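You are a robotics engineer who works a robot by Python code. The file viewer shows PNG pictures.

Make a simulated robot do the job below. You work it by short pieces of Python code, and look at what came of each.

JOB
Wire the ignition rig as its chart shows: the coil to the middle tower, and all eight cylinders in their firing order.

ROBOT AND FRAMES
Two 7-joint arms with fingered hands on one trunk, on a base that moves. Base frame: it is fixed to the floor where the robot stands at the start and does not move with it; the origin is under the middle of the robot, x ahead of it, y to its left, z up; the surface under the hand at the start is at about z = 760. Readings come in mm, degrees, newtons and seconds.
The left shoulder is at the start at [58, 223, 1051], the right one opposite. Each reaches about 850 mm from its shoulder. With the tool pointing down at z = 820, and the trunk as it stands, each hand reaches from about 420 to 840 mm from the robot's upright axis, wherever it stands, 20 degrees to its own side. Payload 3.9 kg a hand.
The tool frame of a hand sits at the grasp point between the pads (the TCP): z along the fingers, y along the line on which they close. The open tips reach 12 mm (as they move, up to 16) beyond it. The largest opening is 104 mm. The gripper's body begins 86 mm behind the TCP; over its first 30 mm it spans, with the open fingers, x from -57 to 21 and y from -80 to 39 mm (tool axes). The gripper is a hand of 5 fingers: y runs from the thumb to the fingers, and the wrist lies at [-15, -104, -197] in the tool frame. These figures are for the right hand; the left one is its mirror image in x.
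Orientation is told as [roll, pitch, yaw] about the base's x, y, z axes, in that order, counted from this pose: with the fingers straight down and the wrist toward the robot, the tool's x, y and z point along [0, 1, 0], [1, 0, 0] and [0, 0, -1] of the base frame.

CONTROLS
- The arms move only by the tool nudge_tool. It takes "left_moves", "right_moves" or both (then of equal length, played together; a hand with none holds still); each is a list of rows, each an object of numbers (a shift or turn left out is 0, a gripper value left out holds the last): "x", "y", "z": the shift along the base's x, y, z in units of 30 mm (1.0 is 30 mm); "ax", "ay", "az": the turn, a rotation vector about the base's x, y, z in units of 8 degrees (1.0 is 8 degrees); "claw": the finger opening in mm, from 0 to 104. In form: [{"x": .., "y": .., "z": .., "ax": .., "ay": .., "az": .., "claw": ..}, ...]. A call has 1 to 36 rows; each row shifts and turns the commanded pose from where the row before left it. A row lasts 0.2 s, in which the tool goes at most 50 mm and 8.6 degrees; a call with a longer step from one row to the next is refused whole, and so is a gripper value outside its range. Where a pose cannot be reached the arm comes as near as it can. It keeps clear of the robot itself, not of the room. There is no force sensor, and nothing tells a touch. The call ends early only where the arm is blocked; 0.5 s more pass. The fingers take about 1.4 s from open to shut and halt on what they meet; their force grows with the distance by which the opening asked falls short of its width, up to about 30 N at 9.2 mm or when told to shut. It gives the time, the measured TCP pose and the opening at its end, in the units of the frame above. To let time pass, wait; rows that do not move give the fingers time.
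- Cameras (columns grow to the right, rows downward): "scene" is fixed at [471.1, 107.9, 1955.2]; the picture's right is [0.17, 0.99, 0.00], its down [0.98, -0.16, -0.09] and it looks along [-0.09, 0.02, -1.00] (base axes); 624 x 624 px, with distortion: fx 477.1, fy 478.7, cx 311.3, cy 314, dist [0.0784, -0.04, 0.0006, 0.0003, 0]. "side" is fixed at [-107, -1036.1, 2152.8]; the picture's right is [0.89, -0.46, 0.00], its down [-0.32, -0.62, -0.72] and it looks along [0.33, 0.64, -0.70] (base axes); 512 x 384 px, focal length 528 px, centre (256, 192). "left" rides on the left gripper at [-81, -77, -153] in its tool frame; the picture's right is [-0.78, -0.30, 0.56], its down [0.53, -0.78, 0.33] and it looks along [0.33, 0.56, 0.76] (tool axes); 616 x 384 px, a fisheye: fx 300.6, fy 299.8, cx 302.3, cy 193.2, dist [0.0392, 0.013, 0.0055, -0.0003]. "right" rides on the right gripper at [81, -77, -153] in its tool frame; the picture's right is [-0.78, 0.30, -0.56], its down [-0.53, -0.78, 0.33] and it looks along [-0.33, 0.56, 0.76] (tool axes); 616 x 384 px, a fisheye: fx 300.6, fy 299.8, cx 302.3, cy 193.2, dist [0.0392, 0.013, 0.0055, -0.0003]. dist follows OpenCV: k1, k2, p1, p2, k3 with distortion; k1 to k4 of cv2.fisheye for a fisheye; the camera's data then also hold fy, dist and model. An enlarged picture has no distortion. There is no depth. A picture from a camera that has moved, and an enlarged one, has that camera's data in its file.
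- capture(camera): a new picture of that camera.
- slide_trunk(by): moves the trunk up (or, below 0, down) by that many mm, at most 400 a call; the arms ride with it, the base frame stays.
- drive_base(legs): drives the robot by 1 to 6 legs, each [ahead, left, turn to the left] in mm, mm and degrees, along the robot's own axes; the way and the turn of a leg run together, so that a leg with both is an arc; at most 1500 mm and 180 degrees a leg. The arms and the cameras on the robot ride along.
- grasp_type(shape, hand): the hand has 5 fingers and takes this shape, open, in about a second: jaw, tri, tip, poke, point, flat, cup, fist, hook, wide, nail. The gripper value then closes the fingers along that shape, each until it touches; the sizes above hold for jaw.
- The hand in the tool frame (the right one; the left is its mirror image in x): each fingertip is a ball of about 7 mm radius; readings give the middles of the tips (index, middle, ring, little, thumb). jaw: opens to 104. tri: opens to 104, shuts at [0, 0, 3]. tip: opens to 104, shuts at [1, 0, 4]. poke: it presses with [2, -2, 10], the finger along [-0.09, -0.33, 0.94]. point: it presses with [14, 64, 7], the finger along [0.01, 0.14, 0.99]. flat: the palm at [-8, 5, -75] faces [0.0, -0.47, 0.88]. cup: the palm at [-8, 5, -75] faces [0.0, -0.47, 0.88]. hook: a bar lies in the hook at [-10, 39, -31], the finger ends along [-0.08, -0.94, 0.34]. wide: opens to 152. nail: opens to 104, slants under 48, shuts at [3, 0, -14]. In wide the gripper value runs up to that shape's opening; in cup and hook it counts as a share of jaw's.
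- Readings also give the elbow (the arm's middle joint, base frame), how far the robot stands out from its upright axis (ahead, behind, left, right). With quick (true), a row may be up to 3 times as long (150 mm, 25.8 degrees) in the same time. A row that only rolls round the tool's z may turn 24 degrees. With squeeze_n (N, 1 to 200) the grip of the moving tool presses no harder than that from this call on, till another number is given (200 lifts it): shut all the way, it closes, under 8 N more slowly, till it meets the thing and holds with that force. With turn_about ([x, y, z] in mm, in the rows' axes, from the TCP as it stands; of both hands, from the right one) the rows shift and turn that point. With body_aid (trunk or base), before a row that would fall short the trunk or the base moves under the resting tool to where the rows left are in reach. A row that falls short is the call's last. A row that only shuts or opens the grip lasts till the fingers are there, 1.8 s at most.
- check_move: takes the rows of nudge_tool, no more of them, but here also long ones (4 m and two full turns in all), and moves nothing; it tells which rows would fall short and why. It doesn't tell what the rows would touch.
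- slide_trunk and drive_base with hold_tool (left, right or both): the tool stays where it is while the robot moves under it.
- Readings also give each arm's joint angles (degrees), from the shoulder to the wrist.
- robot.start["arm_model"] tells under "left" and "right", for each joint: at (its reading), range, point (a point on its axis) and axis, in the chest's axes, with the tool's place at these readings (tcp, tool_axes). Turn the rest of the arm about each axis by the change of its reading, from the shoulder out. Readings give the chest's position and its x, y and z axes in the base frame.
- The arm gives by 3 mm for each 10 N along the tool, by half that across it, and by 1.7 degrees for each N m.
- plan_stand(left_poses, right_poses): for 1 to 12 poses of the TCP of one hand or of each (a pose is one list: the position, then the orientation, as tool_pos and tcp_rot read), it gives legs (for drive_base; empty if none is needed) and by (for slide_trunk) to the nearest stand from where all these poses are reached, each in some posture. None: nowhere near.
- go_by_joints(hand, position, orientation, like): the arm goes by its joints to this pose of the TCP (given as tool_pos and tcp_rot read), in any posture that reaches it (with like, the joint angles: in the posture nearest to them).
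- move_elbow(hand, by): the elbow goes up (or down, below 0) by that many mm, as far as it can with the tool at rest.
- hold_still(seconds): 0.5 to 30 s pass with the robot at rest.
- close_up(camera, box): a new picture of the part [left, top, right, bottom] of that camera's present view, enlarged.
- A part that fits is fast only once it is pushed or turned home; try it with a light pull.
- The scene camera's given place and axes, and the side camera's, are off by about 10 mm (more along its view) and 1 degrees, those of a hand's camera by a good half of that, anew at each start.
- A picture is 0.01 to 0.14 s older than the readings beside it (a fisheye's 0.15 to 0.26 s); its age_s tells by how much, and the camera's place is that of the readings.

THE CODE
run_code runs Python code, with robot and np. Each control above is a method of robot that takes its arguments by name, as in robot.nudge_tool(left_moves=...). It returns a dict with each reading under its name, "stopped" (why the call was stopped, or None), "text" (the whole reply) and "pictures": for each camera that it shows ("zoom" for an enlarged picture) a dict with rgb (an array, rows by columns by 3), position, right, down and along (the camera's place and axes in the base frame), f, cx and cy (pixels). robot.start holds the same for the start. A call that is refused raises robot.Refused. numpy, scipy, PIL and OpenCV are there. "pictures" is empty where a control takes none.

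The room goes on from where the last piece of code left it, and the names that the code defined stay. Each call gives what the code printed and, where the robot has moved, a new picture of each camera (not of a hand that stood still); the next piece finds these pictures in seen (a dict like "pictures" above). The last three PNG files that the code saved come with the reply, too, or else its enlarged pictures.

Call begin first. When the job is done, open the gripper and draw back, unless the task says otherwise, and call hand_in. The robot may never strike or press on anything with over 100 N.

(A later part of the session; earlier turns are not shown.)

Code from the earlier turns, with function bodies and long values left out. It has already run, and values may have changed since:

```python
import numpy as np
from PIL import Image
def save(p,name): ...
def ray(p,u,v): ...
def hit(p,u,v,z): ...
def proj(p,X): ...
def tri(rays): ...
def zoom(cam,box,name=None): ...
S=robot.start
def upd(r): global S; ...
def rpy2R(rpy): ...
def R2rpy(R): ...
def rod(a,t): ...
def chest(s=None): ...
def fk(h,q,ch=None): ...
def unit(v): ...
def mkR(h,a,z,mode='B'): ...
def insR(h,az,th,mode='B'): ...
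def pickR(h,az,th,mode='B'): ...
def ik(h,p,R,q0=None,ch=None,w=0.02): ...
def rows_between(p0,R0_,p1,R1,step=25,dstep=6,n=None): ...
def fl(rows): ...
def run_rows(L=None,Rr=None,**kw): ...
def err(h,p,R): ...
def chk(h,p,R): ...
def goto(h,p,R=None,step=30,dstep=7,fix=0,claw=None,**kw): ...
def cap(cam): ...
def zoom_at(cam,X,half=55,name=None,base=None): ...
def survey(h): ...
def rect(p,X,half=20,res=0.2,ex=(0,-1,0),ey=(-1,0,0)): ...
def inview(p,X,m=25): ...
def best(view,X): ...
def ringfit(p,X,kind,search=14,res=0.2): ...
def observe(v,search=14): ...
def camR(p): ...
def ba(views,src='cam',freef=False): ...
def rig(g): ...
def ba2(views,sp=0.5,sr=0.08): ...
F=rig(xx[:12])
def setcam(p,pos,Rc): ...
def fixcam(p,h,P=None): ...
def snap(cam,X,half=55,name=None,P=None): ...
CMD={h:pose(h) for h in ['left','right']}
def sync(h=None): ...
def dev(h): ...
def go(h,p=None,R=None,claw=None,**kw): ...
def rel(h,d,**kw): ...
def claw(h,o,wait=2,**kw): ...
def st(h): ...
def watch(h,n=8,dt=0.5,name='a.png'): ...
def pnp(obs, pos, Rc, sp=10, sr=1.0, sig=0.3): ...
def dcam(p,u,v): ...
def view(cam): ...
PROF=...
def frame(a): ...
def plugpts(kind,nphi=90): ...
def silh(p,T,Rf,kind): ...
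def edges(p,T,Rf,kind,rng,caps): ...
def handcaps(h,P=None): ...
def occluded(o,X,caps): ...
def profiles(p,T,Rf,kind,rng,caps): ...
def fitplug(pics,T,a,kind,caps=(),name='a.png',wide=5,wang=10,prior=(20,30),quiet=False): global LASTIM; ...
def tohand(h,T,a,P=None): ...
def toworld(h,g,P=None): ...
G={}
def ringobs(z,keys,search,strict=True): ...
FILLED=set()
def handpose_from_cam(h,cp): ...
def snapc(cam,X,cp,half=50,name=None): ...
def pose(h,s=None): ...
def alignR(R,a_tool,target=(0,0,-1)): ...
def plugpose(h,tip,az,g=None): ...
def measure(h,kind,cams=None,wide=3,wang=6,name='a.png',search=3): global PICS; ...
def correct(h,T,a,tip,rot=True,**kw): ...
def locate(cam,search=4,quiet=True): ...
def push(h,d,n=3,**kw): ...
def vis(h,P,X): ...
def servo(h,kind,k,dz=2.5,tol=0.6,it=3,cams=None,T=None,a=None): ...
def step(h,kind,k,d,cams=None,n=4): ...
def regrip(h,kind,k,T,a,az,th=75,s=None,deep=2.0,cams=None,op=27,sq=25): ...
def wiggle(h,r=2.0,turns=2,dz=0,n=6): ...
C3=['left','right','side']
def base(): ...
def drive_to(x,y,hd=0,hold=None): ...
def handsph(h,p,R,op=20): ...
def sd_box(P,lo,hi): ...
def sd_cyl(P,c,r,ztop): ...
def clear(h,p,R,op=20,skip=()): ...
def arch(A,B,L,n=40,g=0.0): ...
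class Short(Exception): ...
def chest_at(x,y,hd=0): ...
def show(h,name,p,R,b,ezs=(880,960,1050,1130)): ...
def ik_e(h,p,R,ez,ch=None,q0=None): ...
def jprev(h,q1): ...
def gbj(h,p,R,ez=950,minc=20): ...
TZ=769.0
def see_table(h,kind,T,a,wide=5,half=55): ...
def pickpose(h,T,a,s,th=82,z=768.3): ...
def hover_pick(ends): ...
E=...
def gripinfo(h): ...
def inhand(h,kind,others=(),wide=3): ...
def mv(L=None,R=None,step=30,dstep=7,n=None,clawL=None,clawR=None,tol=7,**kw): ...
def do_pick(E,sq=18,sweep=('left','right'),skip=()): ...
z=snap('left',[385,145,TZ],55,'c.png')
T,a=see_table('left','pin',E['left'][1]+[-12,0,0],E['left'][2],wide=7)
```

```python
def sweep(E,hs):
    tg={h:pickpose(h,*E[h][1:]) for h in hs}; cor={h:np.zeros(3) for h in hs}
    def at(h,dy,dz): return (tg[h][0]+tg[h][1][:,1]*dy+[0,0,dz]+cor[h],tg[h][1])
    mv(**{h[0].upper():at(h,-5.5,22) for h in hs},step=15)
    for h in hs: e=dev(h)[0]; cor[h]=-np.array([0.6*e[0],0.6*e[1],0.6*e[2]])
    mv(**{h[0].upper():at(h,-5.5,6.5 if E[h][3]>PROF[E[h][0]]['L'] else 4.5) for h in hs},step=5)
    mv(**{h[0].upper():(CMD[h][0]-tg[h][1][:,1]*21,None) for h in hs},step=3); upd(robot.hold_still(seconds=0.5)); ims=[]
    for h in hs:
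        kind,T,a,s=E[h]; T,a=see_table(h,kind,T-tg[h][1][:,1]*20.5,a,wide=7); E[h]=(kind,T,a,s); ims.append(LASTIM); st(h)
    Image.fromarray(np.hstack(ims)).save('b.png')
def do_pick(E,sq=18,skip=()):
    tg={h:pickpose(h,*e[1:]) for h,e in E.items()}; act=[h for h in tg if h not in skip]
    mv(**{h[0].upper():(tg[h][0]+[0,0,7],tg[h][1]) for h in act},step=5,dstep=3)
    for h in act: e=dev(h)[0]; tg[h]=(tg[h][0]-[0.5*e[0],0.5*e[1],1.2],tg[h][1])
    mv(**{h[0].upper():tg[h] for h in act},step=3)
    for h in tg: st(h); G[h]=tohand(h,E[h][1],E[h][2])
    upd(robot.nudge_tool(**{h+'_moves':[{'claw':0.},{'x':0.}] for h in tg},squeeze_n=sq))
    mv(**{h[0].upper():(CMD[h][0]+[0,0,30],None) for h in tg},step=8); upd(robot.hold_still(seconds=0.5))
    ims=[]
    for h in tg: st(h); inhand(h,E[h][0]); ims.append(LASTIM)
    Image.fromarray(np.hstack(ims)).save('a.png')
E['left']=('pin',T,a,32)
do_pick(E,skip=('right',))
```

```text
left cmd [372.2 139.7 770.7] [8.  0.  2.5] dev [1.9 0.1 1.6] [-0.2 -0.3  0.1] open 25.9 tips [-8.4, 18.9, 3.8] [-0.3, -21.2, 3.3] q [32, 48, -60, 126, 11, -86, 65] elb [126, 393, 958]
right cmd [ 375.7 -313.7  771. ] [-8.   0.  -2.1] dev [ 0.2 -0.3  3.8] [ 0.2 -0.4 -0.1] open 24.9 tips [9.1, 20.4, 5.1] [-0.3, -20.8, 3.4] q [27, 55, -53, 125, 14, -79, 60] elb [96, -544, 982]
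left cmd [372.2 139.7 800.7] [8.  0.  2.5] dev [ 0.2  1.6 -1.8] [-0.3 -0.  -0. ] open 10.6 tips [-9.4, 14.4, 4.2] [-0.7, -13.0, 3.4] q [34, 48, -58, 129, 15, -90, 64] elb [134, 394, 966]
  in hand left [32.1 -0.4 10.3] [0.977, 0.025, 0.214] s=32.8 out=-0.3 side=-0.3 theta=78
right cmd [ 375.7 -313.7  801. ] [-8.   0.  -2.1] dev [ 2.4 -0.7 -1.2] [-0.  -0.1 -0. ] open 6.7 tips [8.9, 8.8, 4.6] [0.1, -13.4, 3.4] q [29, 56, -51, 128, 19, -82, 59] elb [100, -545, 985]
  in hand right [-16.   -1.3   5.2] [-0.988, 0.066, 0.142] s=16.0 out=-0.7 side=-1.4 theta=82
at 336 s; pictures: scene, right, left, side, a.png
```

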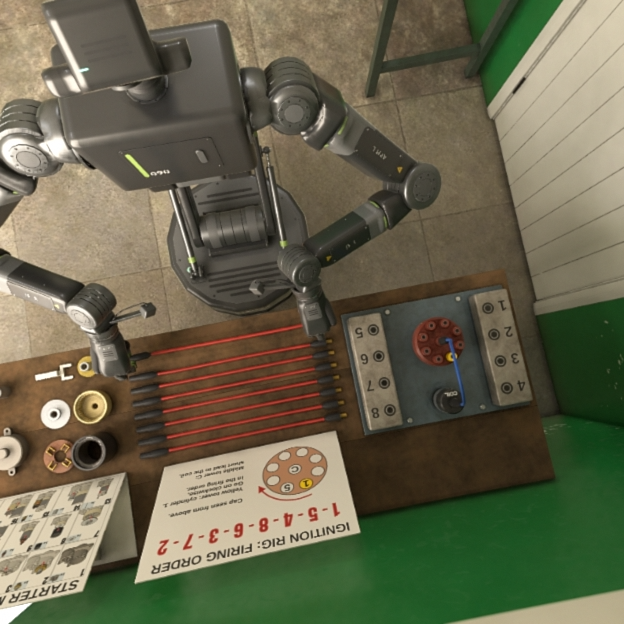

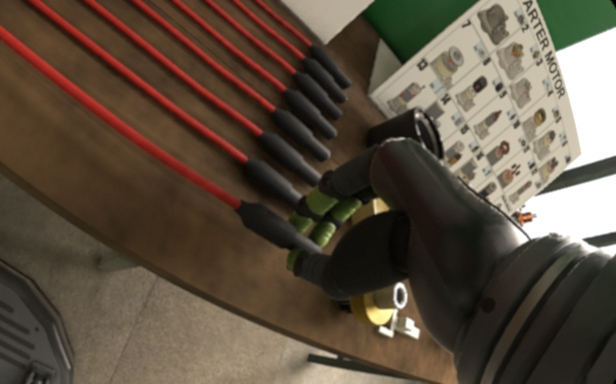

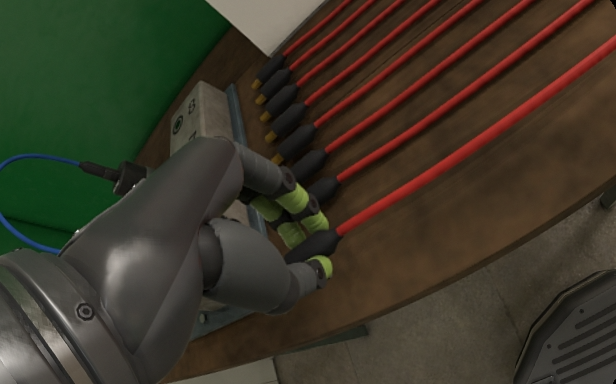

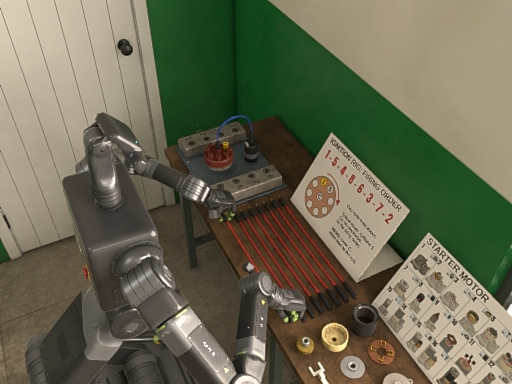

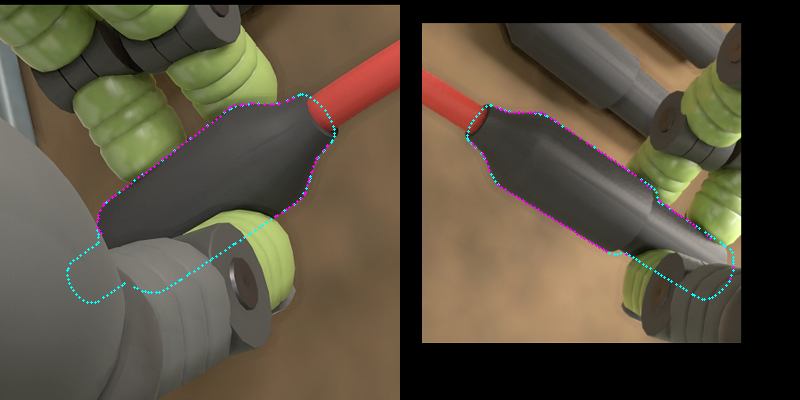

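```python
def elbow_to(h,z):
    d=z-S[h+'_elbow'][2]
    if abs(d)>15: r=upd(robot.move_elbow(hand=h,by=float(d))); print(h,'elbow',r[h+'_elbow'],np.round(r[h+'_joint angles']))
mv(L=([385,135,860],None),R=([385,-310,860],None),step=15)
mv(L=([400,100,920],insR('left',-90,35)),R=([400,-270,900],insR('right',90,37)),step=15,dstep=5); st('left'); st('right')
elbow_to('left',930); elbow_to('right',930)
mv(L=([420,50,1000],insR('left',-90,78)),R=([420,-170,970],insR('right',90,82)),step=15,dstep=5); st('left'); st('right')
for P in [([420,270,1000],insR('right',70,82)),([440,250,980],insR('right',80,70)),([470,250,1000],insR('right',80,60)),([450,230,960],insR('right',90,65))]: print(P[0],vis('right',(np.array(P[0],float),P[1]),F['t1']))
inhand('left','pin',['right']); i1=LASTIM; inhand('right','stub',['left']); Image.fromarray(np.vstack([i1,LASTIM])).save('a.png')
```

```text
left cmd [400. 100. 920.] [-35.   0.   0.] dev [ 0.1  0.3 -0.2] [-0.3 -0.2 -0.1] open 10.7 tips [-9.4, 14.4, 4.2] [-0.7, -13.0, 3.4] q [27, 61, -31, 129, 55, -55, 65] elb [92, 443, 1014]
right cmd [ 400. -270.  900.] [37.  0. -0.] dev [ 0.4 -1.7  1.6] [ 0.1  0.1 -0.1] open 6.7 tips [8.9, 8.8, 4.6] [0.1, -13.4, 3.4] q [21, 69, -29, 124, 64, -42, 56] elb [60, -587, 1044]
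left elbow [78.9, 383.6, 926.2] [ 16.  44. -11. 129.  53. -71.  52.]
right elbow [42.7, -527.9, 937.8] [  8.  47.  -4. 124.  62. -64.  42.]
left cmd [ 420.   50. 1000.] [-78.   0.   0.] dev [ 0.9  0.7 -0.9] [-0.3 -0.1 -0.2] open 10.5 tips [-9.4, 14.4, 4.2] [-0.3, -12.7, 2.5] q [10, 30, -1, 121, 79, -53, 47] elb [61, 323, 877]
right cmd [ 420. -170.  970.] [82.  0.  0.] dev [ 2.1 -3.1 -0.9] [0.3 0.1 0.1] open 4.7 tips [9.1, 9.0, 5.2] [-0.2, -12.0, 2.8] q [7, 27, -3, 116, 85, -48, 38] elb [44, -434, 867]
[420, 270, 1000] (array([288.3, 286.1]), 5, 424)
[440, 250, 980] (array([246.2, 261. ]), 35, 417)
[470, 250, 1000] (array([223.9, 274.3]), 56, 413)
[450, 230, 960] (array([226.9, 232.6]), 59, 417)
  in hand left [34.9 -1.   9.6] [0.992, -0.019, 0.122] s=35.4 out=1.7 side=0.6 theta=83
  in hand right [-15.7  -1.3   6.4] [-0.986, 0.069, 0.151] s=15.9 out=0.4 side=-1.4 theta=81
at 344 s; pictures: scene, right, left, side, a.png
```

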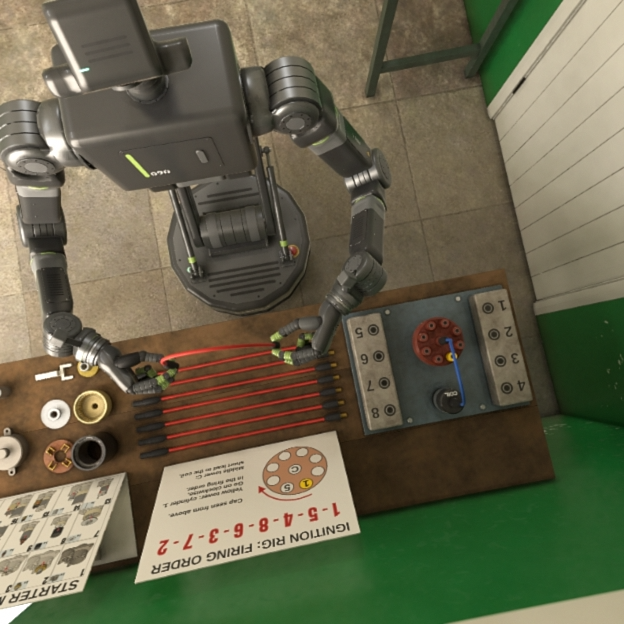

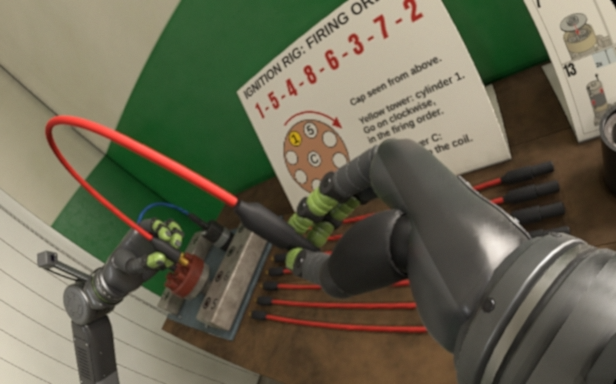

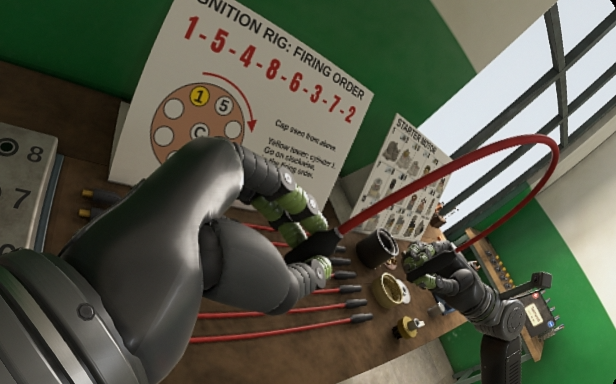

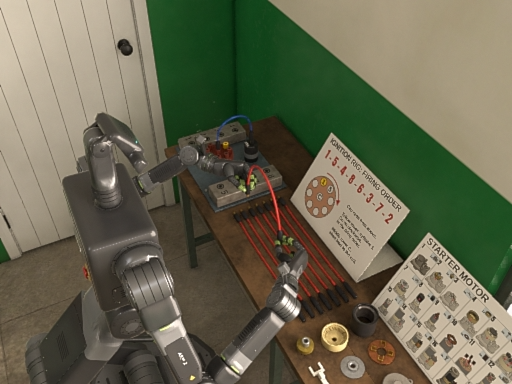

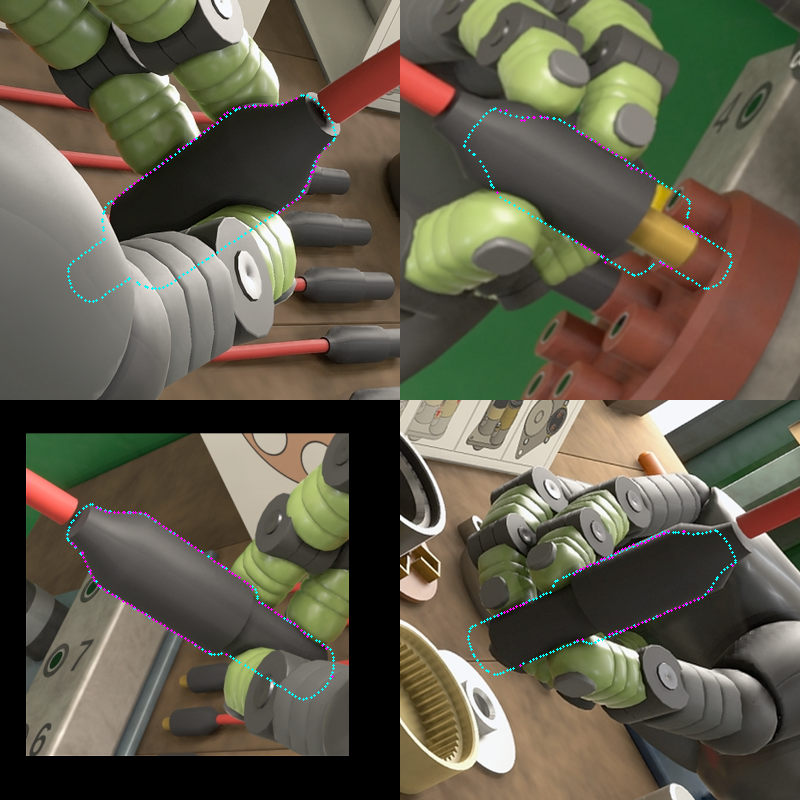

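```python
def settle(t=0.6): upd(robot.hold_still(seconds=t))
def both(kl='pin',kr='stub',name='a.png'):
    settle(); inhand('left',kl,['right'],wide=4); i1=LASTIM; inhand('right',kr,['left'],wide=4); Image.fromarray(np.vstack([i1,LASTIM])).save(name)
both(name='b.png')
mv(L=([410,60,1090],insR('left',-90,70)),R=([410,-130,1030],insR('right',90,72)),step=15); st('left'); st('right')
drive_to(-10,300)
both(); st('left'); st('right')
```

```text
in hand left [34.9 -0.8 10. ] [0.991, -0.012, 0.134] s=35.5 out=1.6 side=0.7 theta=82
  in hand right [-15.7   0.1   9.1] [-0.983, 0.077, 0.165] s=16.4 out=2.8 side=-0.2 theta=81
left cmd [ 410.   60. 1090.] [-70.   0.   0.] dev [-0.1  0.9 -0.4] [-0.1 -0.1 -0. ] open 10.4 tips [-9.4, 14.4, 4.2] [-0.3, -12.7, 2.5] q [25, 38, -2, 128, 75, -65, 66] elb [125, 363, 926]
right cmd [ 410. -130. 1030.] [72.  0.  0.] dev [-0.8 -0.6 -0.7] [ 0.1  0.1 -0.1] open 4.7 tips [9.1, 9.0, 5.2] [-0.2, -12.0, 2.8] q [19, 29, -10, 128, 63, -58, 64] elb [102, -444, 886]
base [-12.1 297.   -0.1]
  in hand left [33.7  0.3 10.9] [0.994, -0.01, 0.11] s=34.3 out=3.5 side=1.6 theta=84
  in hand right [-17.7  -1.4   8.1] [-0.986, 0.027, 0.163] s=18.2 out=1.6 side=-0.9 theta=81
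left cmd [ 412.8  421.2 1088.1] [-70.2  -0.1   0.3] dev [-0. -0. -0.] [-0. -0. -0.] open 10.8 tips [-7.4, 13.2, 3.9] [-0.3, -12.7, 2.5] q [25, 38, -1, 128, 75, -65, 66] elb [125, 721, 926]
right cmd [ 414.4  227.9 1030.2] [71.9  0.1  0.2] dev [-0. -0. -0.] [-0. -0. -0.] open 5.5 tips [8.5, 10.3, 5.4] [-0.2, -12.0, 2.8] q [19, 29, -10, 128, 63, -58, 64] elb [108, -85, 889]
at 352 s; pictures: scene, right, left, side, b.png, a.png
```

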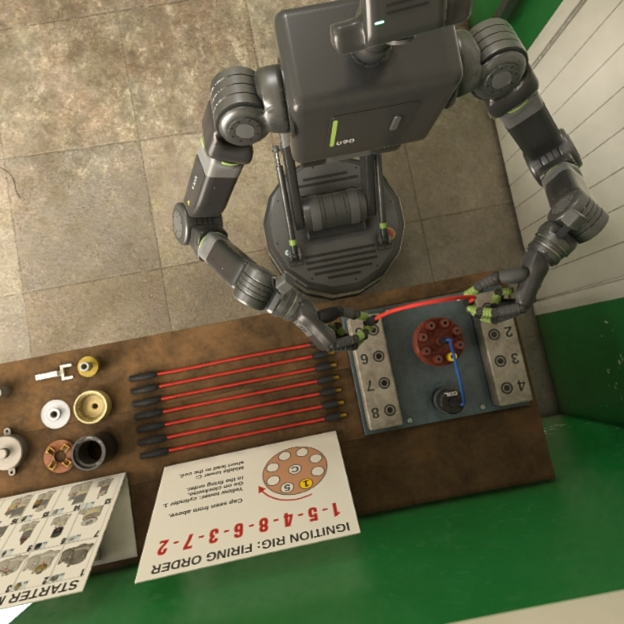

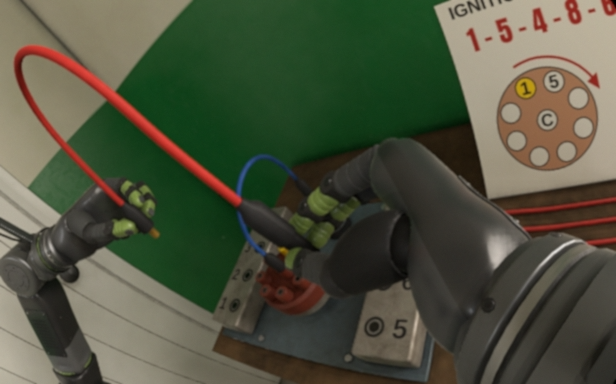

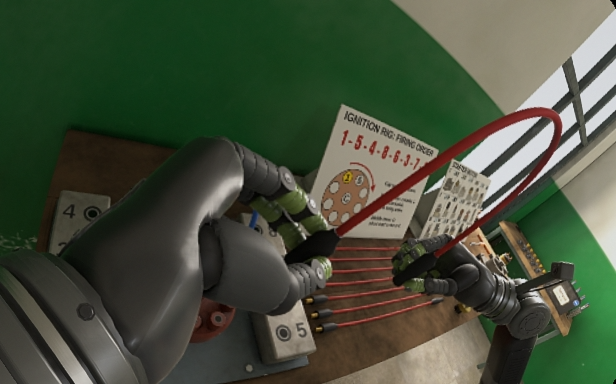

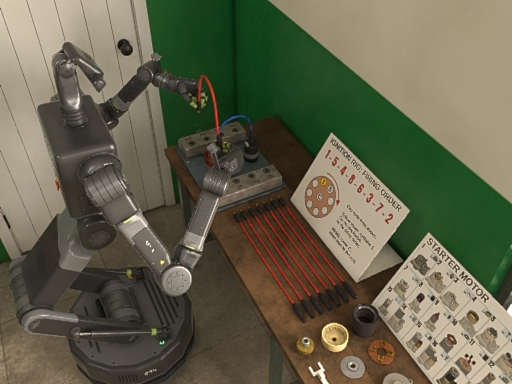

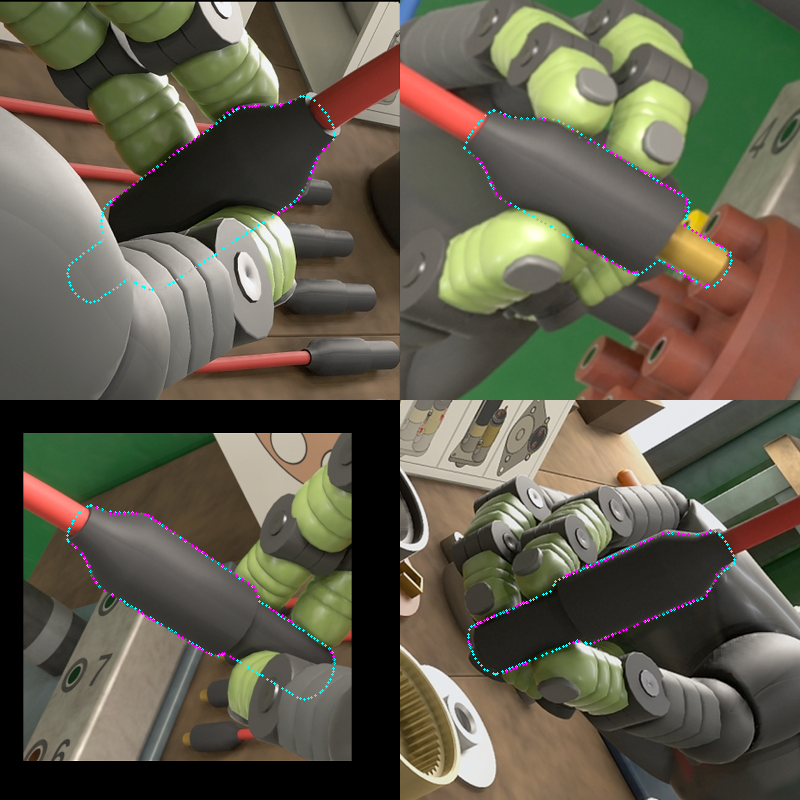

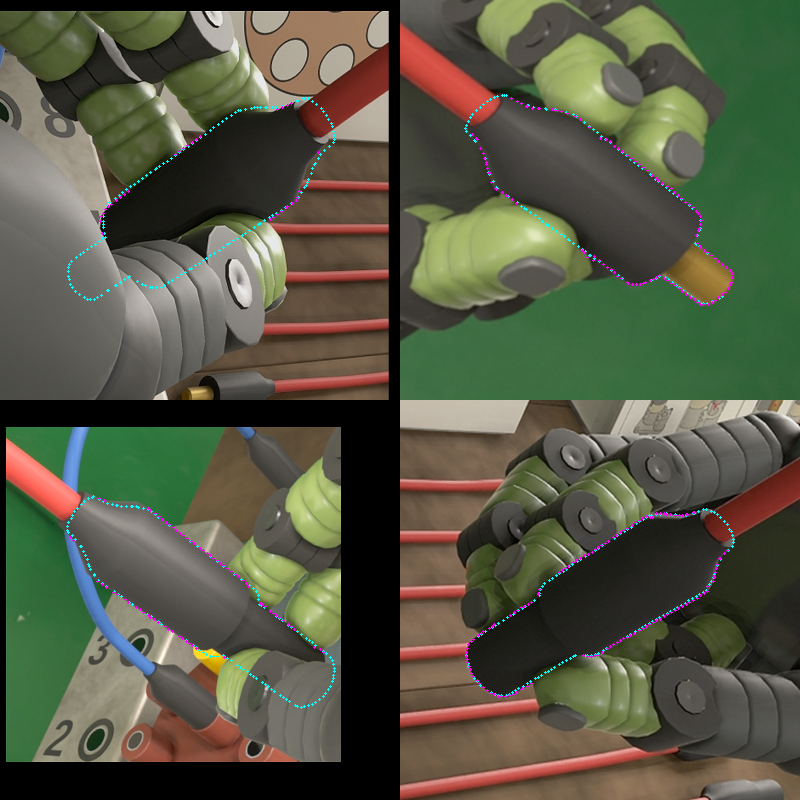

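```python
def plugpose(h,tip,az,g=None):
    g=g or G[h]; R=alignR(insR(h,az,np.degrees(np.arccos(g[1][2]))),g[1]); return np.array(tip,float)-R@g[0],R
AZ=-92
print(clear('left',*plugpose('left',F['t1']-[0,0,16],AZ)))
mv(L=plugpose('left',F['t1']+[0,50,170],AZ),R=([470,260,1020],insR('right',80,60)),step=15)
mv(L=plugpose('left',F['t1']+[0,35,30],AZ),R=([470,250,1000],None),step=15)
go('left',*plugpose('left',F['t1']+[0,0,10],AZ),step=8); settle(); st('left'); st('right')
T,a=measure('left','pin',C3,wide=4,wang=6,name='b.png'); print(T-F['t1']); save(PICS[1],'c.png')
```

```text
[('t1', 4.8), ('t2', 9.7), ('C', 12.5), ('t7', 16.0)]
left cmd [513.5 436.8 915.2] [-83.7  -0.6  -2. ] dev [-0.3 -1.4  1.7] [0.2 0.3 0.2] open 10.9 tips [-7.4, 13.2, 3.9] [-0.3, -12.7, 2.5] q [20, 20, -1, 88, 95, -57, 16] elb [115, 631, 870]
right cmd [ 470.  250. 1000.] [ 60.   0. -10.] dev [-0.8  0.7  0.9] [-0.1 -0.3  0.1] open 5.2 tips [9.8, 8.7, 4.2] [0.0, -11.9, 3.4] q [28, 23, -20, 124, 39, -67, 73] elb [154, -50, 890]
tip [513.7 429.4 881.1] axis [0.008, -0.024, -1.0] n [(61, 75), (134, 137), (117, 125)] med 0.1 inl 0.86
  in hand [34.1 -0.4  9.7] [0.99, 0.002, 0.138] hand-cmd [ 0.6 -1.6  1. ]
[-0.2 -0.3 10.7]
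at 360 s; pictures: scene, right, left, side, b.png, c.png
```

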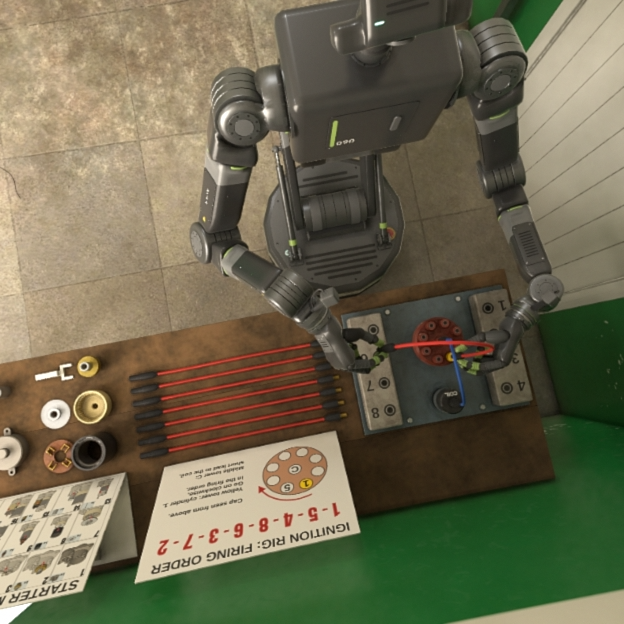

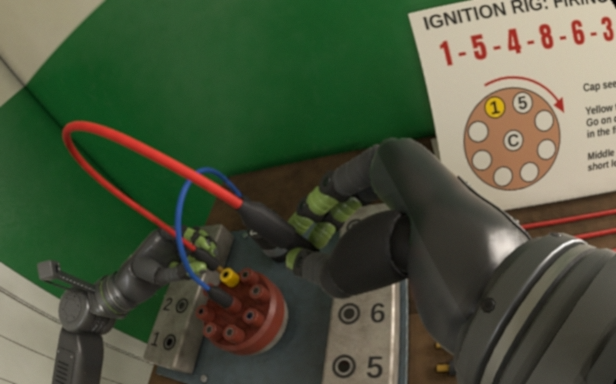

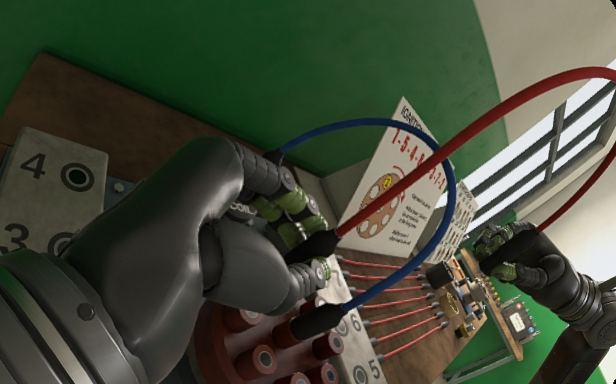

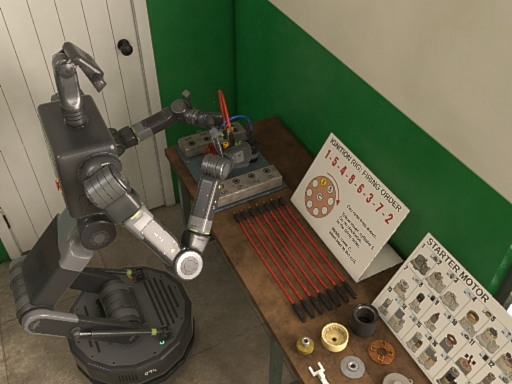

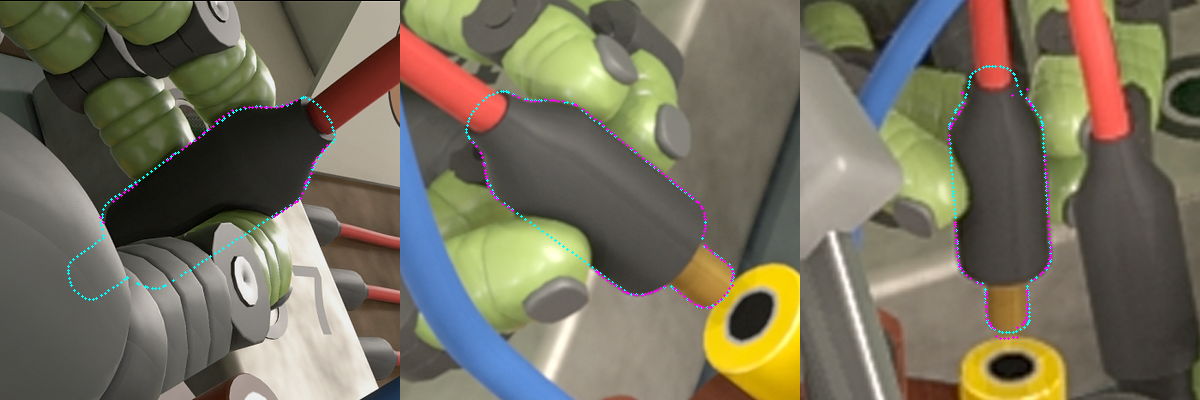

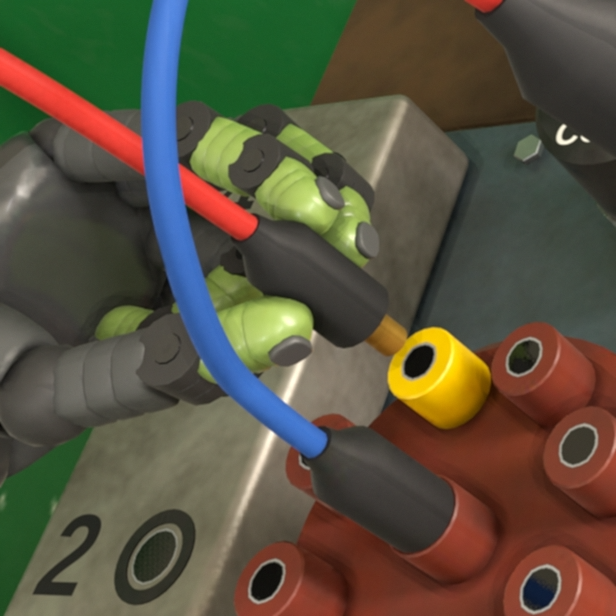

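```python
def start(h,kind,k,T,a,cams=None,depth=6):
    T,a=servo(h,kind,k,dz=3,tol=0.8,it=3,cams=cams,T=T,a=a); e=T-F[k]
    if np.hypot(*e[:2])>1.4: raise Short('not aligned')
    push(h,[-e[0]*0.6,-e[1]*0.6,-1],n=1)
    T,a=step(h,kind,k,e[2]-1+depth,cams,n=6); Image.fromarray(LASTIM).save('a.png')
    if (T-F[k])[2]>-1.5 or np.hypot(*(T-F[k])[:2])>2: raise Short('did not start')
    return T,a
def seat(h,kind,k,T,a,goal,cams=None,maxlag=13,it=5,lead=7):
    ims=[]
    for i in range(it):
        d=-(T-F[k])[2]; lag=dev(h)[0][2]
        if d>=goal: break
        dz=min(goal+0.5-d+lead-lag+(2*i if lead>3 else 0),maxlag+min(goal-d,6)-lag,14)
        if dz<0: dz=0
        lean=np.clip(a[:2]*45,-2,2)   # move the top back over the tip
        push(h,[lean[0],lean[1],-dz*0.5],n=3); wiggle(h,2.0,2,dz=dz*0.5); settle(0.5)
        T,a=measure(h,kind,cams,wide=6,wang=6,name=None); ims.append(LASTIM); print('>>> depth',round(-(T-F[k])[2],1),'xy',(T-F[k])[:2],'lag',dev(h)[0],'open',S[h+'_opening'],gripinfo(h))
        if np.hypot(*(T-F[k])[:2])>2.5 or dev(h)[0][2]>17: break
    lag=dev(h)[0][2]
    if lag>2: push(h,[0,0,lag-1],n=3); settle(0.5)
    T,a=measure(h,kind,cams,wide=3,wang=4,name=None); ims.append(LASTIM); print('>>> rest depth',round(-(T-F[k])[2],1),'xy',(T-F[k])[:2],gripinfo(h))
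    Image.fromarray(np.vstack(ims[-2:])).save('b.png'); return T,a
T,a=start('left','pin','t1',T,a,C3)
T,a=seat('left','pin','t1',T,a,15.6,C3); st('left'); st('right')
```

```text
==> err [-0.18, -0.3, 10.73] tilt 1.5
tip [512.9 429.6 874. ] axis [0.005, -0.03, -1.0] n [(67, 75), (131, 132), (117, 124)] med 0.1 inl 0.88
  in hand [34.  -0.5  9.9] [0.99, 0.0, 0.143] hand-cmd [-0.3 -1.5  1.5]
==> err [-1.01, -0.13, 3.6] tilt 1.7
tip [513.5 429.4 873.5] axis [-0.001, -0.005, -1.0] n [(71, 80), (124, 131), (114, 123)] med 0.11 inl 0.86
  in hand [33.7 -0.6 10.1] [0.989, -0.003, 0.145] hand-cmd [-0.2 -1.4  1.2]
==> err [-0.45, -0.35, 3.07] tilt 0.3
tip [514.1 429.8 866.1] axis [-0.007, 0.002, -1.0] n [(67, 75), (111, 128), (112, 120)] med 0.15 inl 0.8
  in hand [33.9 -0.8  9.7] [0.99, -0.011, 0.138] hand-cmd [ 0.3 -1.7  3.1]
>>> err [ 0.2  0.1 -4.3] lag [-1.5 -1.1  3.8] open 11.6
tip [514.1 429.9 859.3] axis [0.012, 0.029, -0.999] n [(66, 79), (111, 121), (97, 118)] med 0.15 inl 0.8
  in hand [32.1  0.2  8.5] [0.995, 0.002, 0.104] hand-cmd [-0.7 -2.3  8.3]
>>> depth 11.1 xy [0.1 0.2] lag [-1.3 -1.6  9.7] open 11.4 s=32.4 out=1.5 side=1.2 theta=84
tip [514.3 429.9 854.6] axis [-0.003, -0.007, -1.0] n [(73, 81), (103, 126), (111, 122)] med 0.14 inl 0.76
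  in hand [32.1 -0.3  9.9] [0.99, -0.012, 0.141] hand-cmd [-0.5 -2.3  8.1]
>>> depth 15.8 xy [0.3 0.2] lag [-1.1 -2.1  8.5] open 11.4 s=32.7 out=1.7 side=1.1 theta=82
tip [514.2 429.8 854.8] axis [0.001, -0.012, -1.0] n [(69, 78), (89, 121), (101, 120)] med 0.14 inl 0.81
  in hand [33.9 -0.4 10.6] [0.988, 0.002, 0.152] hand-cmd [-0.1 -2.2  2.6]
>>> rest depth 15.6 xy [0.2 0.1] s=34.6 out=1.7 side=0.6 theta=81
left cmd [514.9 437.7 887.2] [-82.   -0.2  -2. ] dev [ 0.1 -1.2  3.4] [-0.   0.4  0.1] open 10.9 tips [-10.1, 13.1, 3.4] [0.2, -13.1, 2.7] q [19, 20, -2, 84, 95, -58, 12] elb [115, 625, 866]
right cmd [ 470.  250. 1000.] [ 60.   0. -10.] dev [-0.5 -0.5  1.5] [ 0.2 -0.2  0.1] open 5.0 tips [9.8, 8.7, 4.2] [0.0, -11.9, 3.4] q [28, 23, -20, 124, 39, -67, 73] elb [154, -49, 890]
at 375 s; pictures: scene, left, side, a.png, b.png
```

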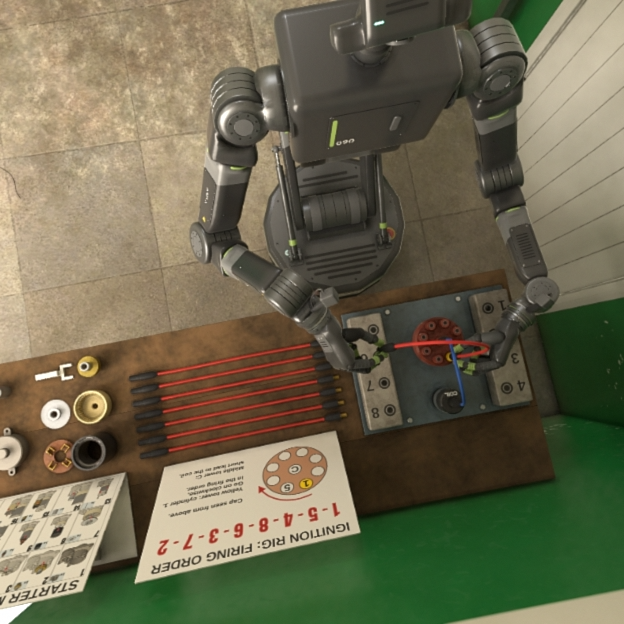

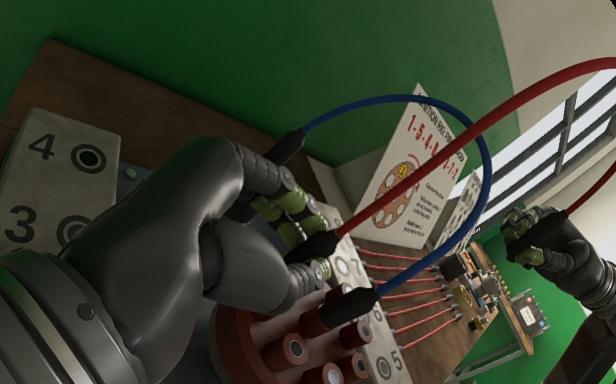

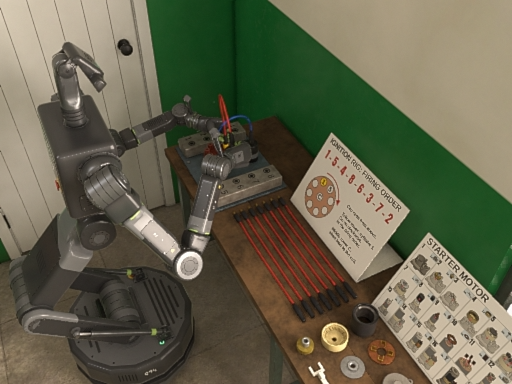

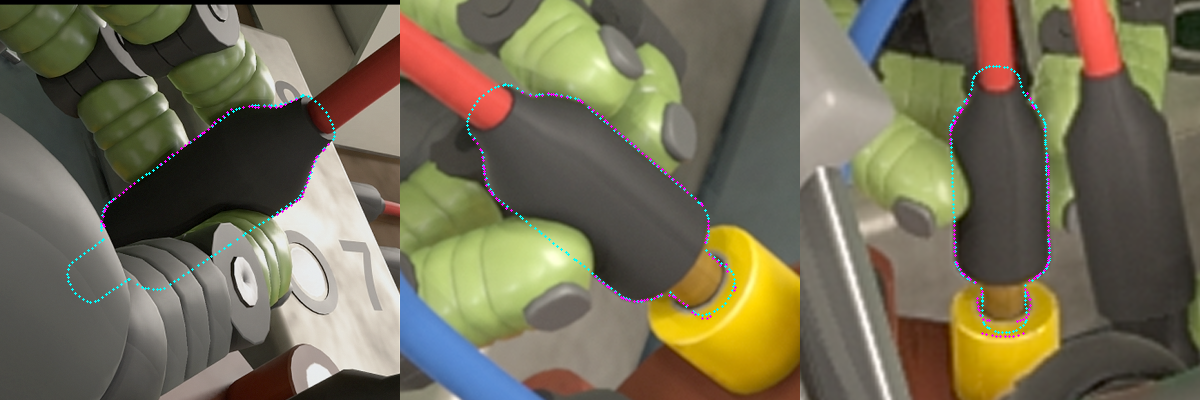

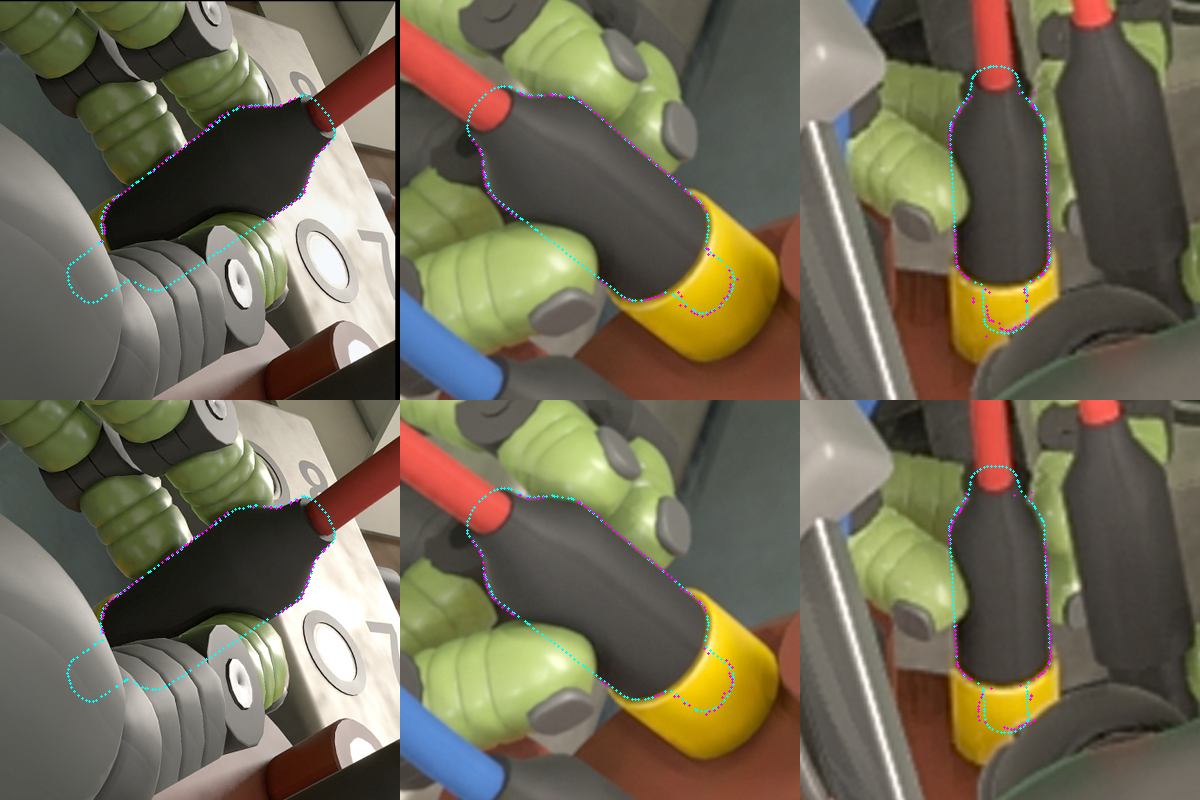

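```python
ZCUT=[0]
_occ=occluded
def occluded(o,X,caps): return _occ(o,X,caps)|(X[:,2]<ZCUT[0])
def release(h,k,op=25,back=50,up=10):
    if k: FILLED.add(k)
    claw(h,op,wait=1); z=CMD[h][1][:,2]; d=-unit([z[0],z[1],0])
    rel(h,d*back+[0,0,up],step=8)
release('left','t1')
go('left',[470,570,960],insR('left',-90,72),step=15)
go('left',[390,590,1060],insR('left',-90,72),step=15,claw=34)
pr=plugpose('right',[390,470,1010],85); print(chk('right',*pr).split('\n')[0],clear('right',*pr))
go('right',*plugpose('right',[400,330,1020],85),step=15); go('right',*pr,step=15); settle(); st('right'); st('left')
T,a=inhand('right','stub',['left'],wide=4); Image.fromarray(LASTIM).save('a.png')
```

```text
left opening 23.8 [-8.7, 20.5, 3.9] [-0.5, -21.1, 3.3]
every row is in reach [('cabb', 68.7), ('C', 99.4), ('t6', 119.3), ('t3', 121.4)]
right cmd [ 391.5  464.7 1028.7] [80.6  1.6 -5. ] dev [-2.1 -1.1 -2.7] [-0.  -0.1  0. ] open 5.5 tips [9.8, 8.7, 4.2] [0.7, -12.2, 3.2] q [28, 5, -49, 121, 6, -51, 103] elb [157, 61, 863]
left cmd [ 390.  590. 1060.] [-72.   0.   0.] dev [-1.3 -0.   1.7] [-0.2 -0.   0.2] open 32.2 tips [-8.1, 23.9, 3.4] [-0.2, -24.9, 3.3] q [5, 46, 27, 113, 106, -71, 37] elb [36, 760, 939]
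  in hand right [-13.8  -0.5   9.3] [-0.982, 0.048, 0.185] s=14.7 out=3.0 side=-0.2 theta=79
at 390 s; pictures: scene, right, left, side, a.png
```

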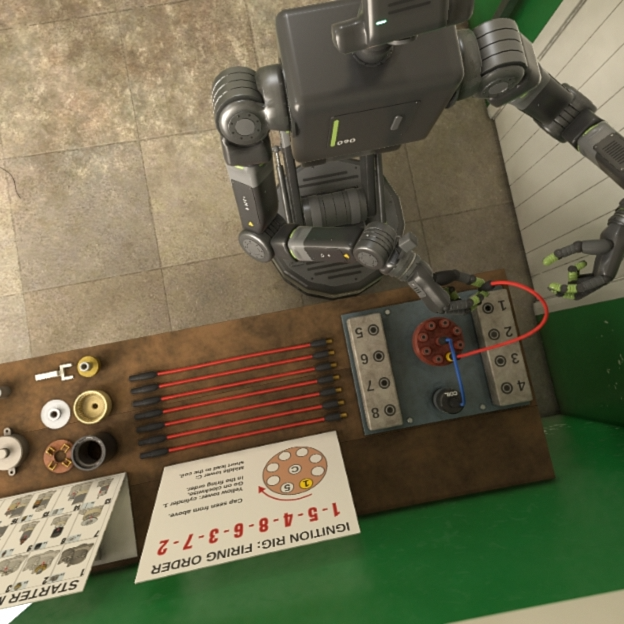

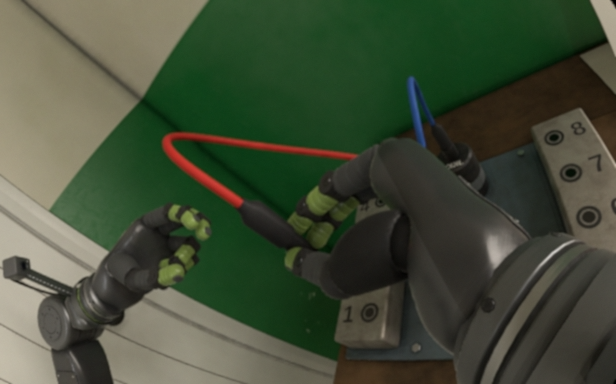

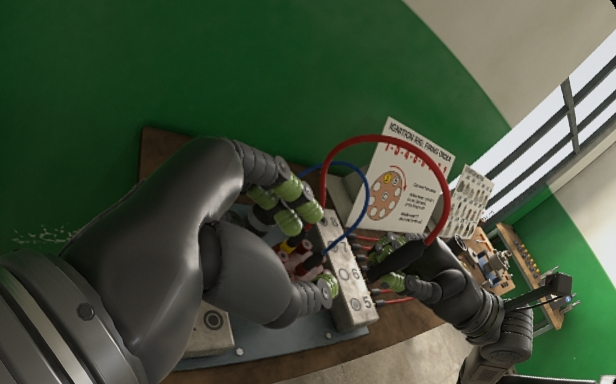

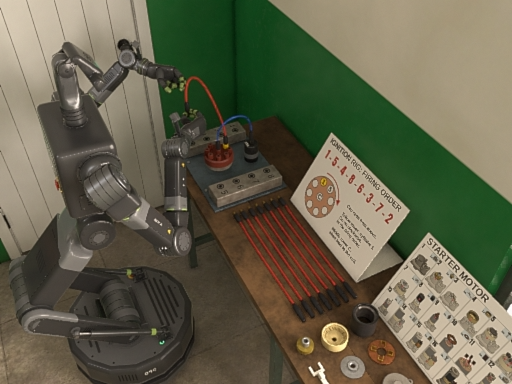

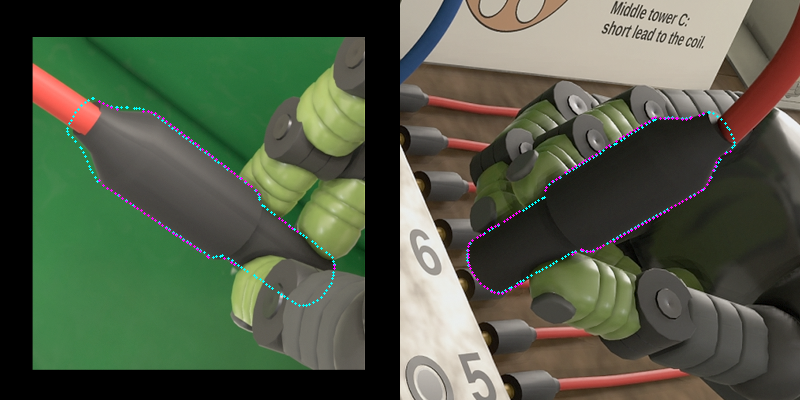

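```python
def take(h,kind,T,a,az,s,th=76,deep=1.0,sq=18,holder=None,cams=None,op=30):
    o='right' if h=='left' else 'left'; cams=cams or [h,o]
    def tgt(T,a):
        R=insR(h,az,th); R=alignR(np.eye(3),np.array([0,0,-1.]),a)@R
        return T-a*s-R@np.array([0,-1,3.6-deep]),R
    p,R=tgt(T,a); d=-unit([R[0,2],R[1,2],0]); ims=[]
    for back in (40,0):
        e=dev(h)[0] if back==0 else 0
        go(h,p+d*back-e*0.7,R,step=15 if back else 6,claw=op if back else None); settle()
        c=T-a*(PROF[kind]['L']+12); caps=handcaps(h)+(handcaps(o) if holder else [])
        T,a=fitplug([snap(k,c,43 if k=='side' else 55) for k in cams],T,a,kind,caps=caps,name=None,wide=5,wang=6,quiet=True); ims.append(LASTIM)
        G[h]=tohand(h,T,a); print('  plug',T,np.round(a,3).tolist(),gripinfo(h)); p,R=tgt(T,a)
    e=p-pose(h)[0]
    if np.linalg.norm(e)>7: Image.fromarray(np.vstack(ims)).save('a.png'); raise Short('plug not between the fingers')
    if np.linalg.norm(e)>1.8: rel(h,e*0.9,n=2); settle(); G[h]=tohand(h,T,a); print('  trimmed',e,gripinfo(h))
    claw(h,0,squeeze_n=sq,wait=1)
    Image.fromarray(np.vstack(ims)).save('a.png'); return T,a
T,a=take('left','stub',T,a,-90,47.5,holder='right')
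if 8<S['left_opening']<15:
    release('right',None,op=28,back=60,up=0); settle()
    T,a=inhand('left','stub',['right'],wide=4); Image.fromarray(LASTIM).save('b.png')
st('left'); st('right')
```

```text
plug [ 390.   472.4 1010.2] [0.028, 0.044, -0.999] s=45.1 out=37.6 side=0.3 theta=77
  plug [ 388.6  470.3 1010.1] [0.034, 0.041, -0.999] s=49.4 out=0.8 side=-1.3 theta=76
  trimmed [-1.2 -1.7 -2.3] s=47.2 out=-0.8 side=-1.1 theta=76
left opening 9.4 [-9.8, 9.9, 3.2] [1.3, -15.0, 3.0]
right opening 26.8 [9.4, 21.3, 4.8] [0.1, -21.8, 3.5]
  in hand left [46.7  0.2 15.8] [0.958, 0.035, 0.285] s=48.2 out=-1.6 side=-0.4 theta=73
left cmd [ 388.   471.8 1057.2] [-73.5  -1.6  -0. ] dev [ 1.  -0.9  1.1] [-0.   0.4 -0.1] open 9.4 tips [-9.8, 9.9, 3.2] [0.3, -14.6, 3.3] q [9, 41, 11, 127, 89, -58, 52] elb [52, 740, 917]
right cmd [ 386.5  404.9 1028.7] [80.6  1.6 -5. ] dev [-0.1  0.7 -0.5] [-0.  -0.1  0. ] open 26.8 tips [9.4, 21.3, 4.8] [0.1, -21.8, 3.5] q [26, 15, -45, 128, 14, -50, 102] elb [153, 3, 868]
at 403 s; pictures: scene, right, left, side, a.png, b.png
```

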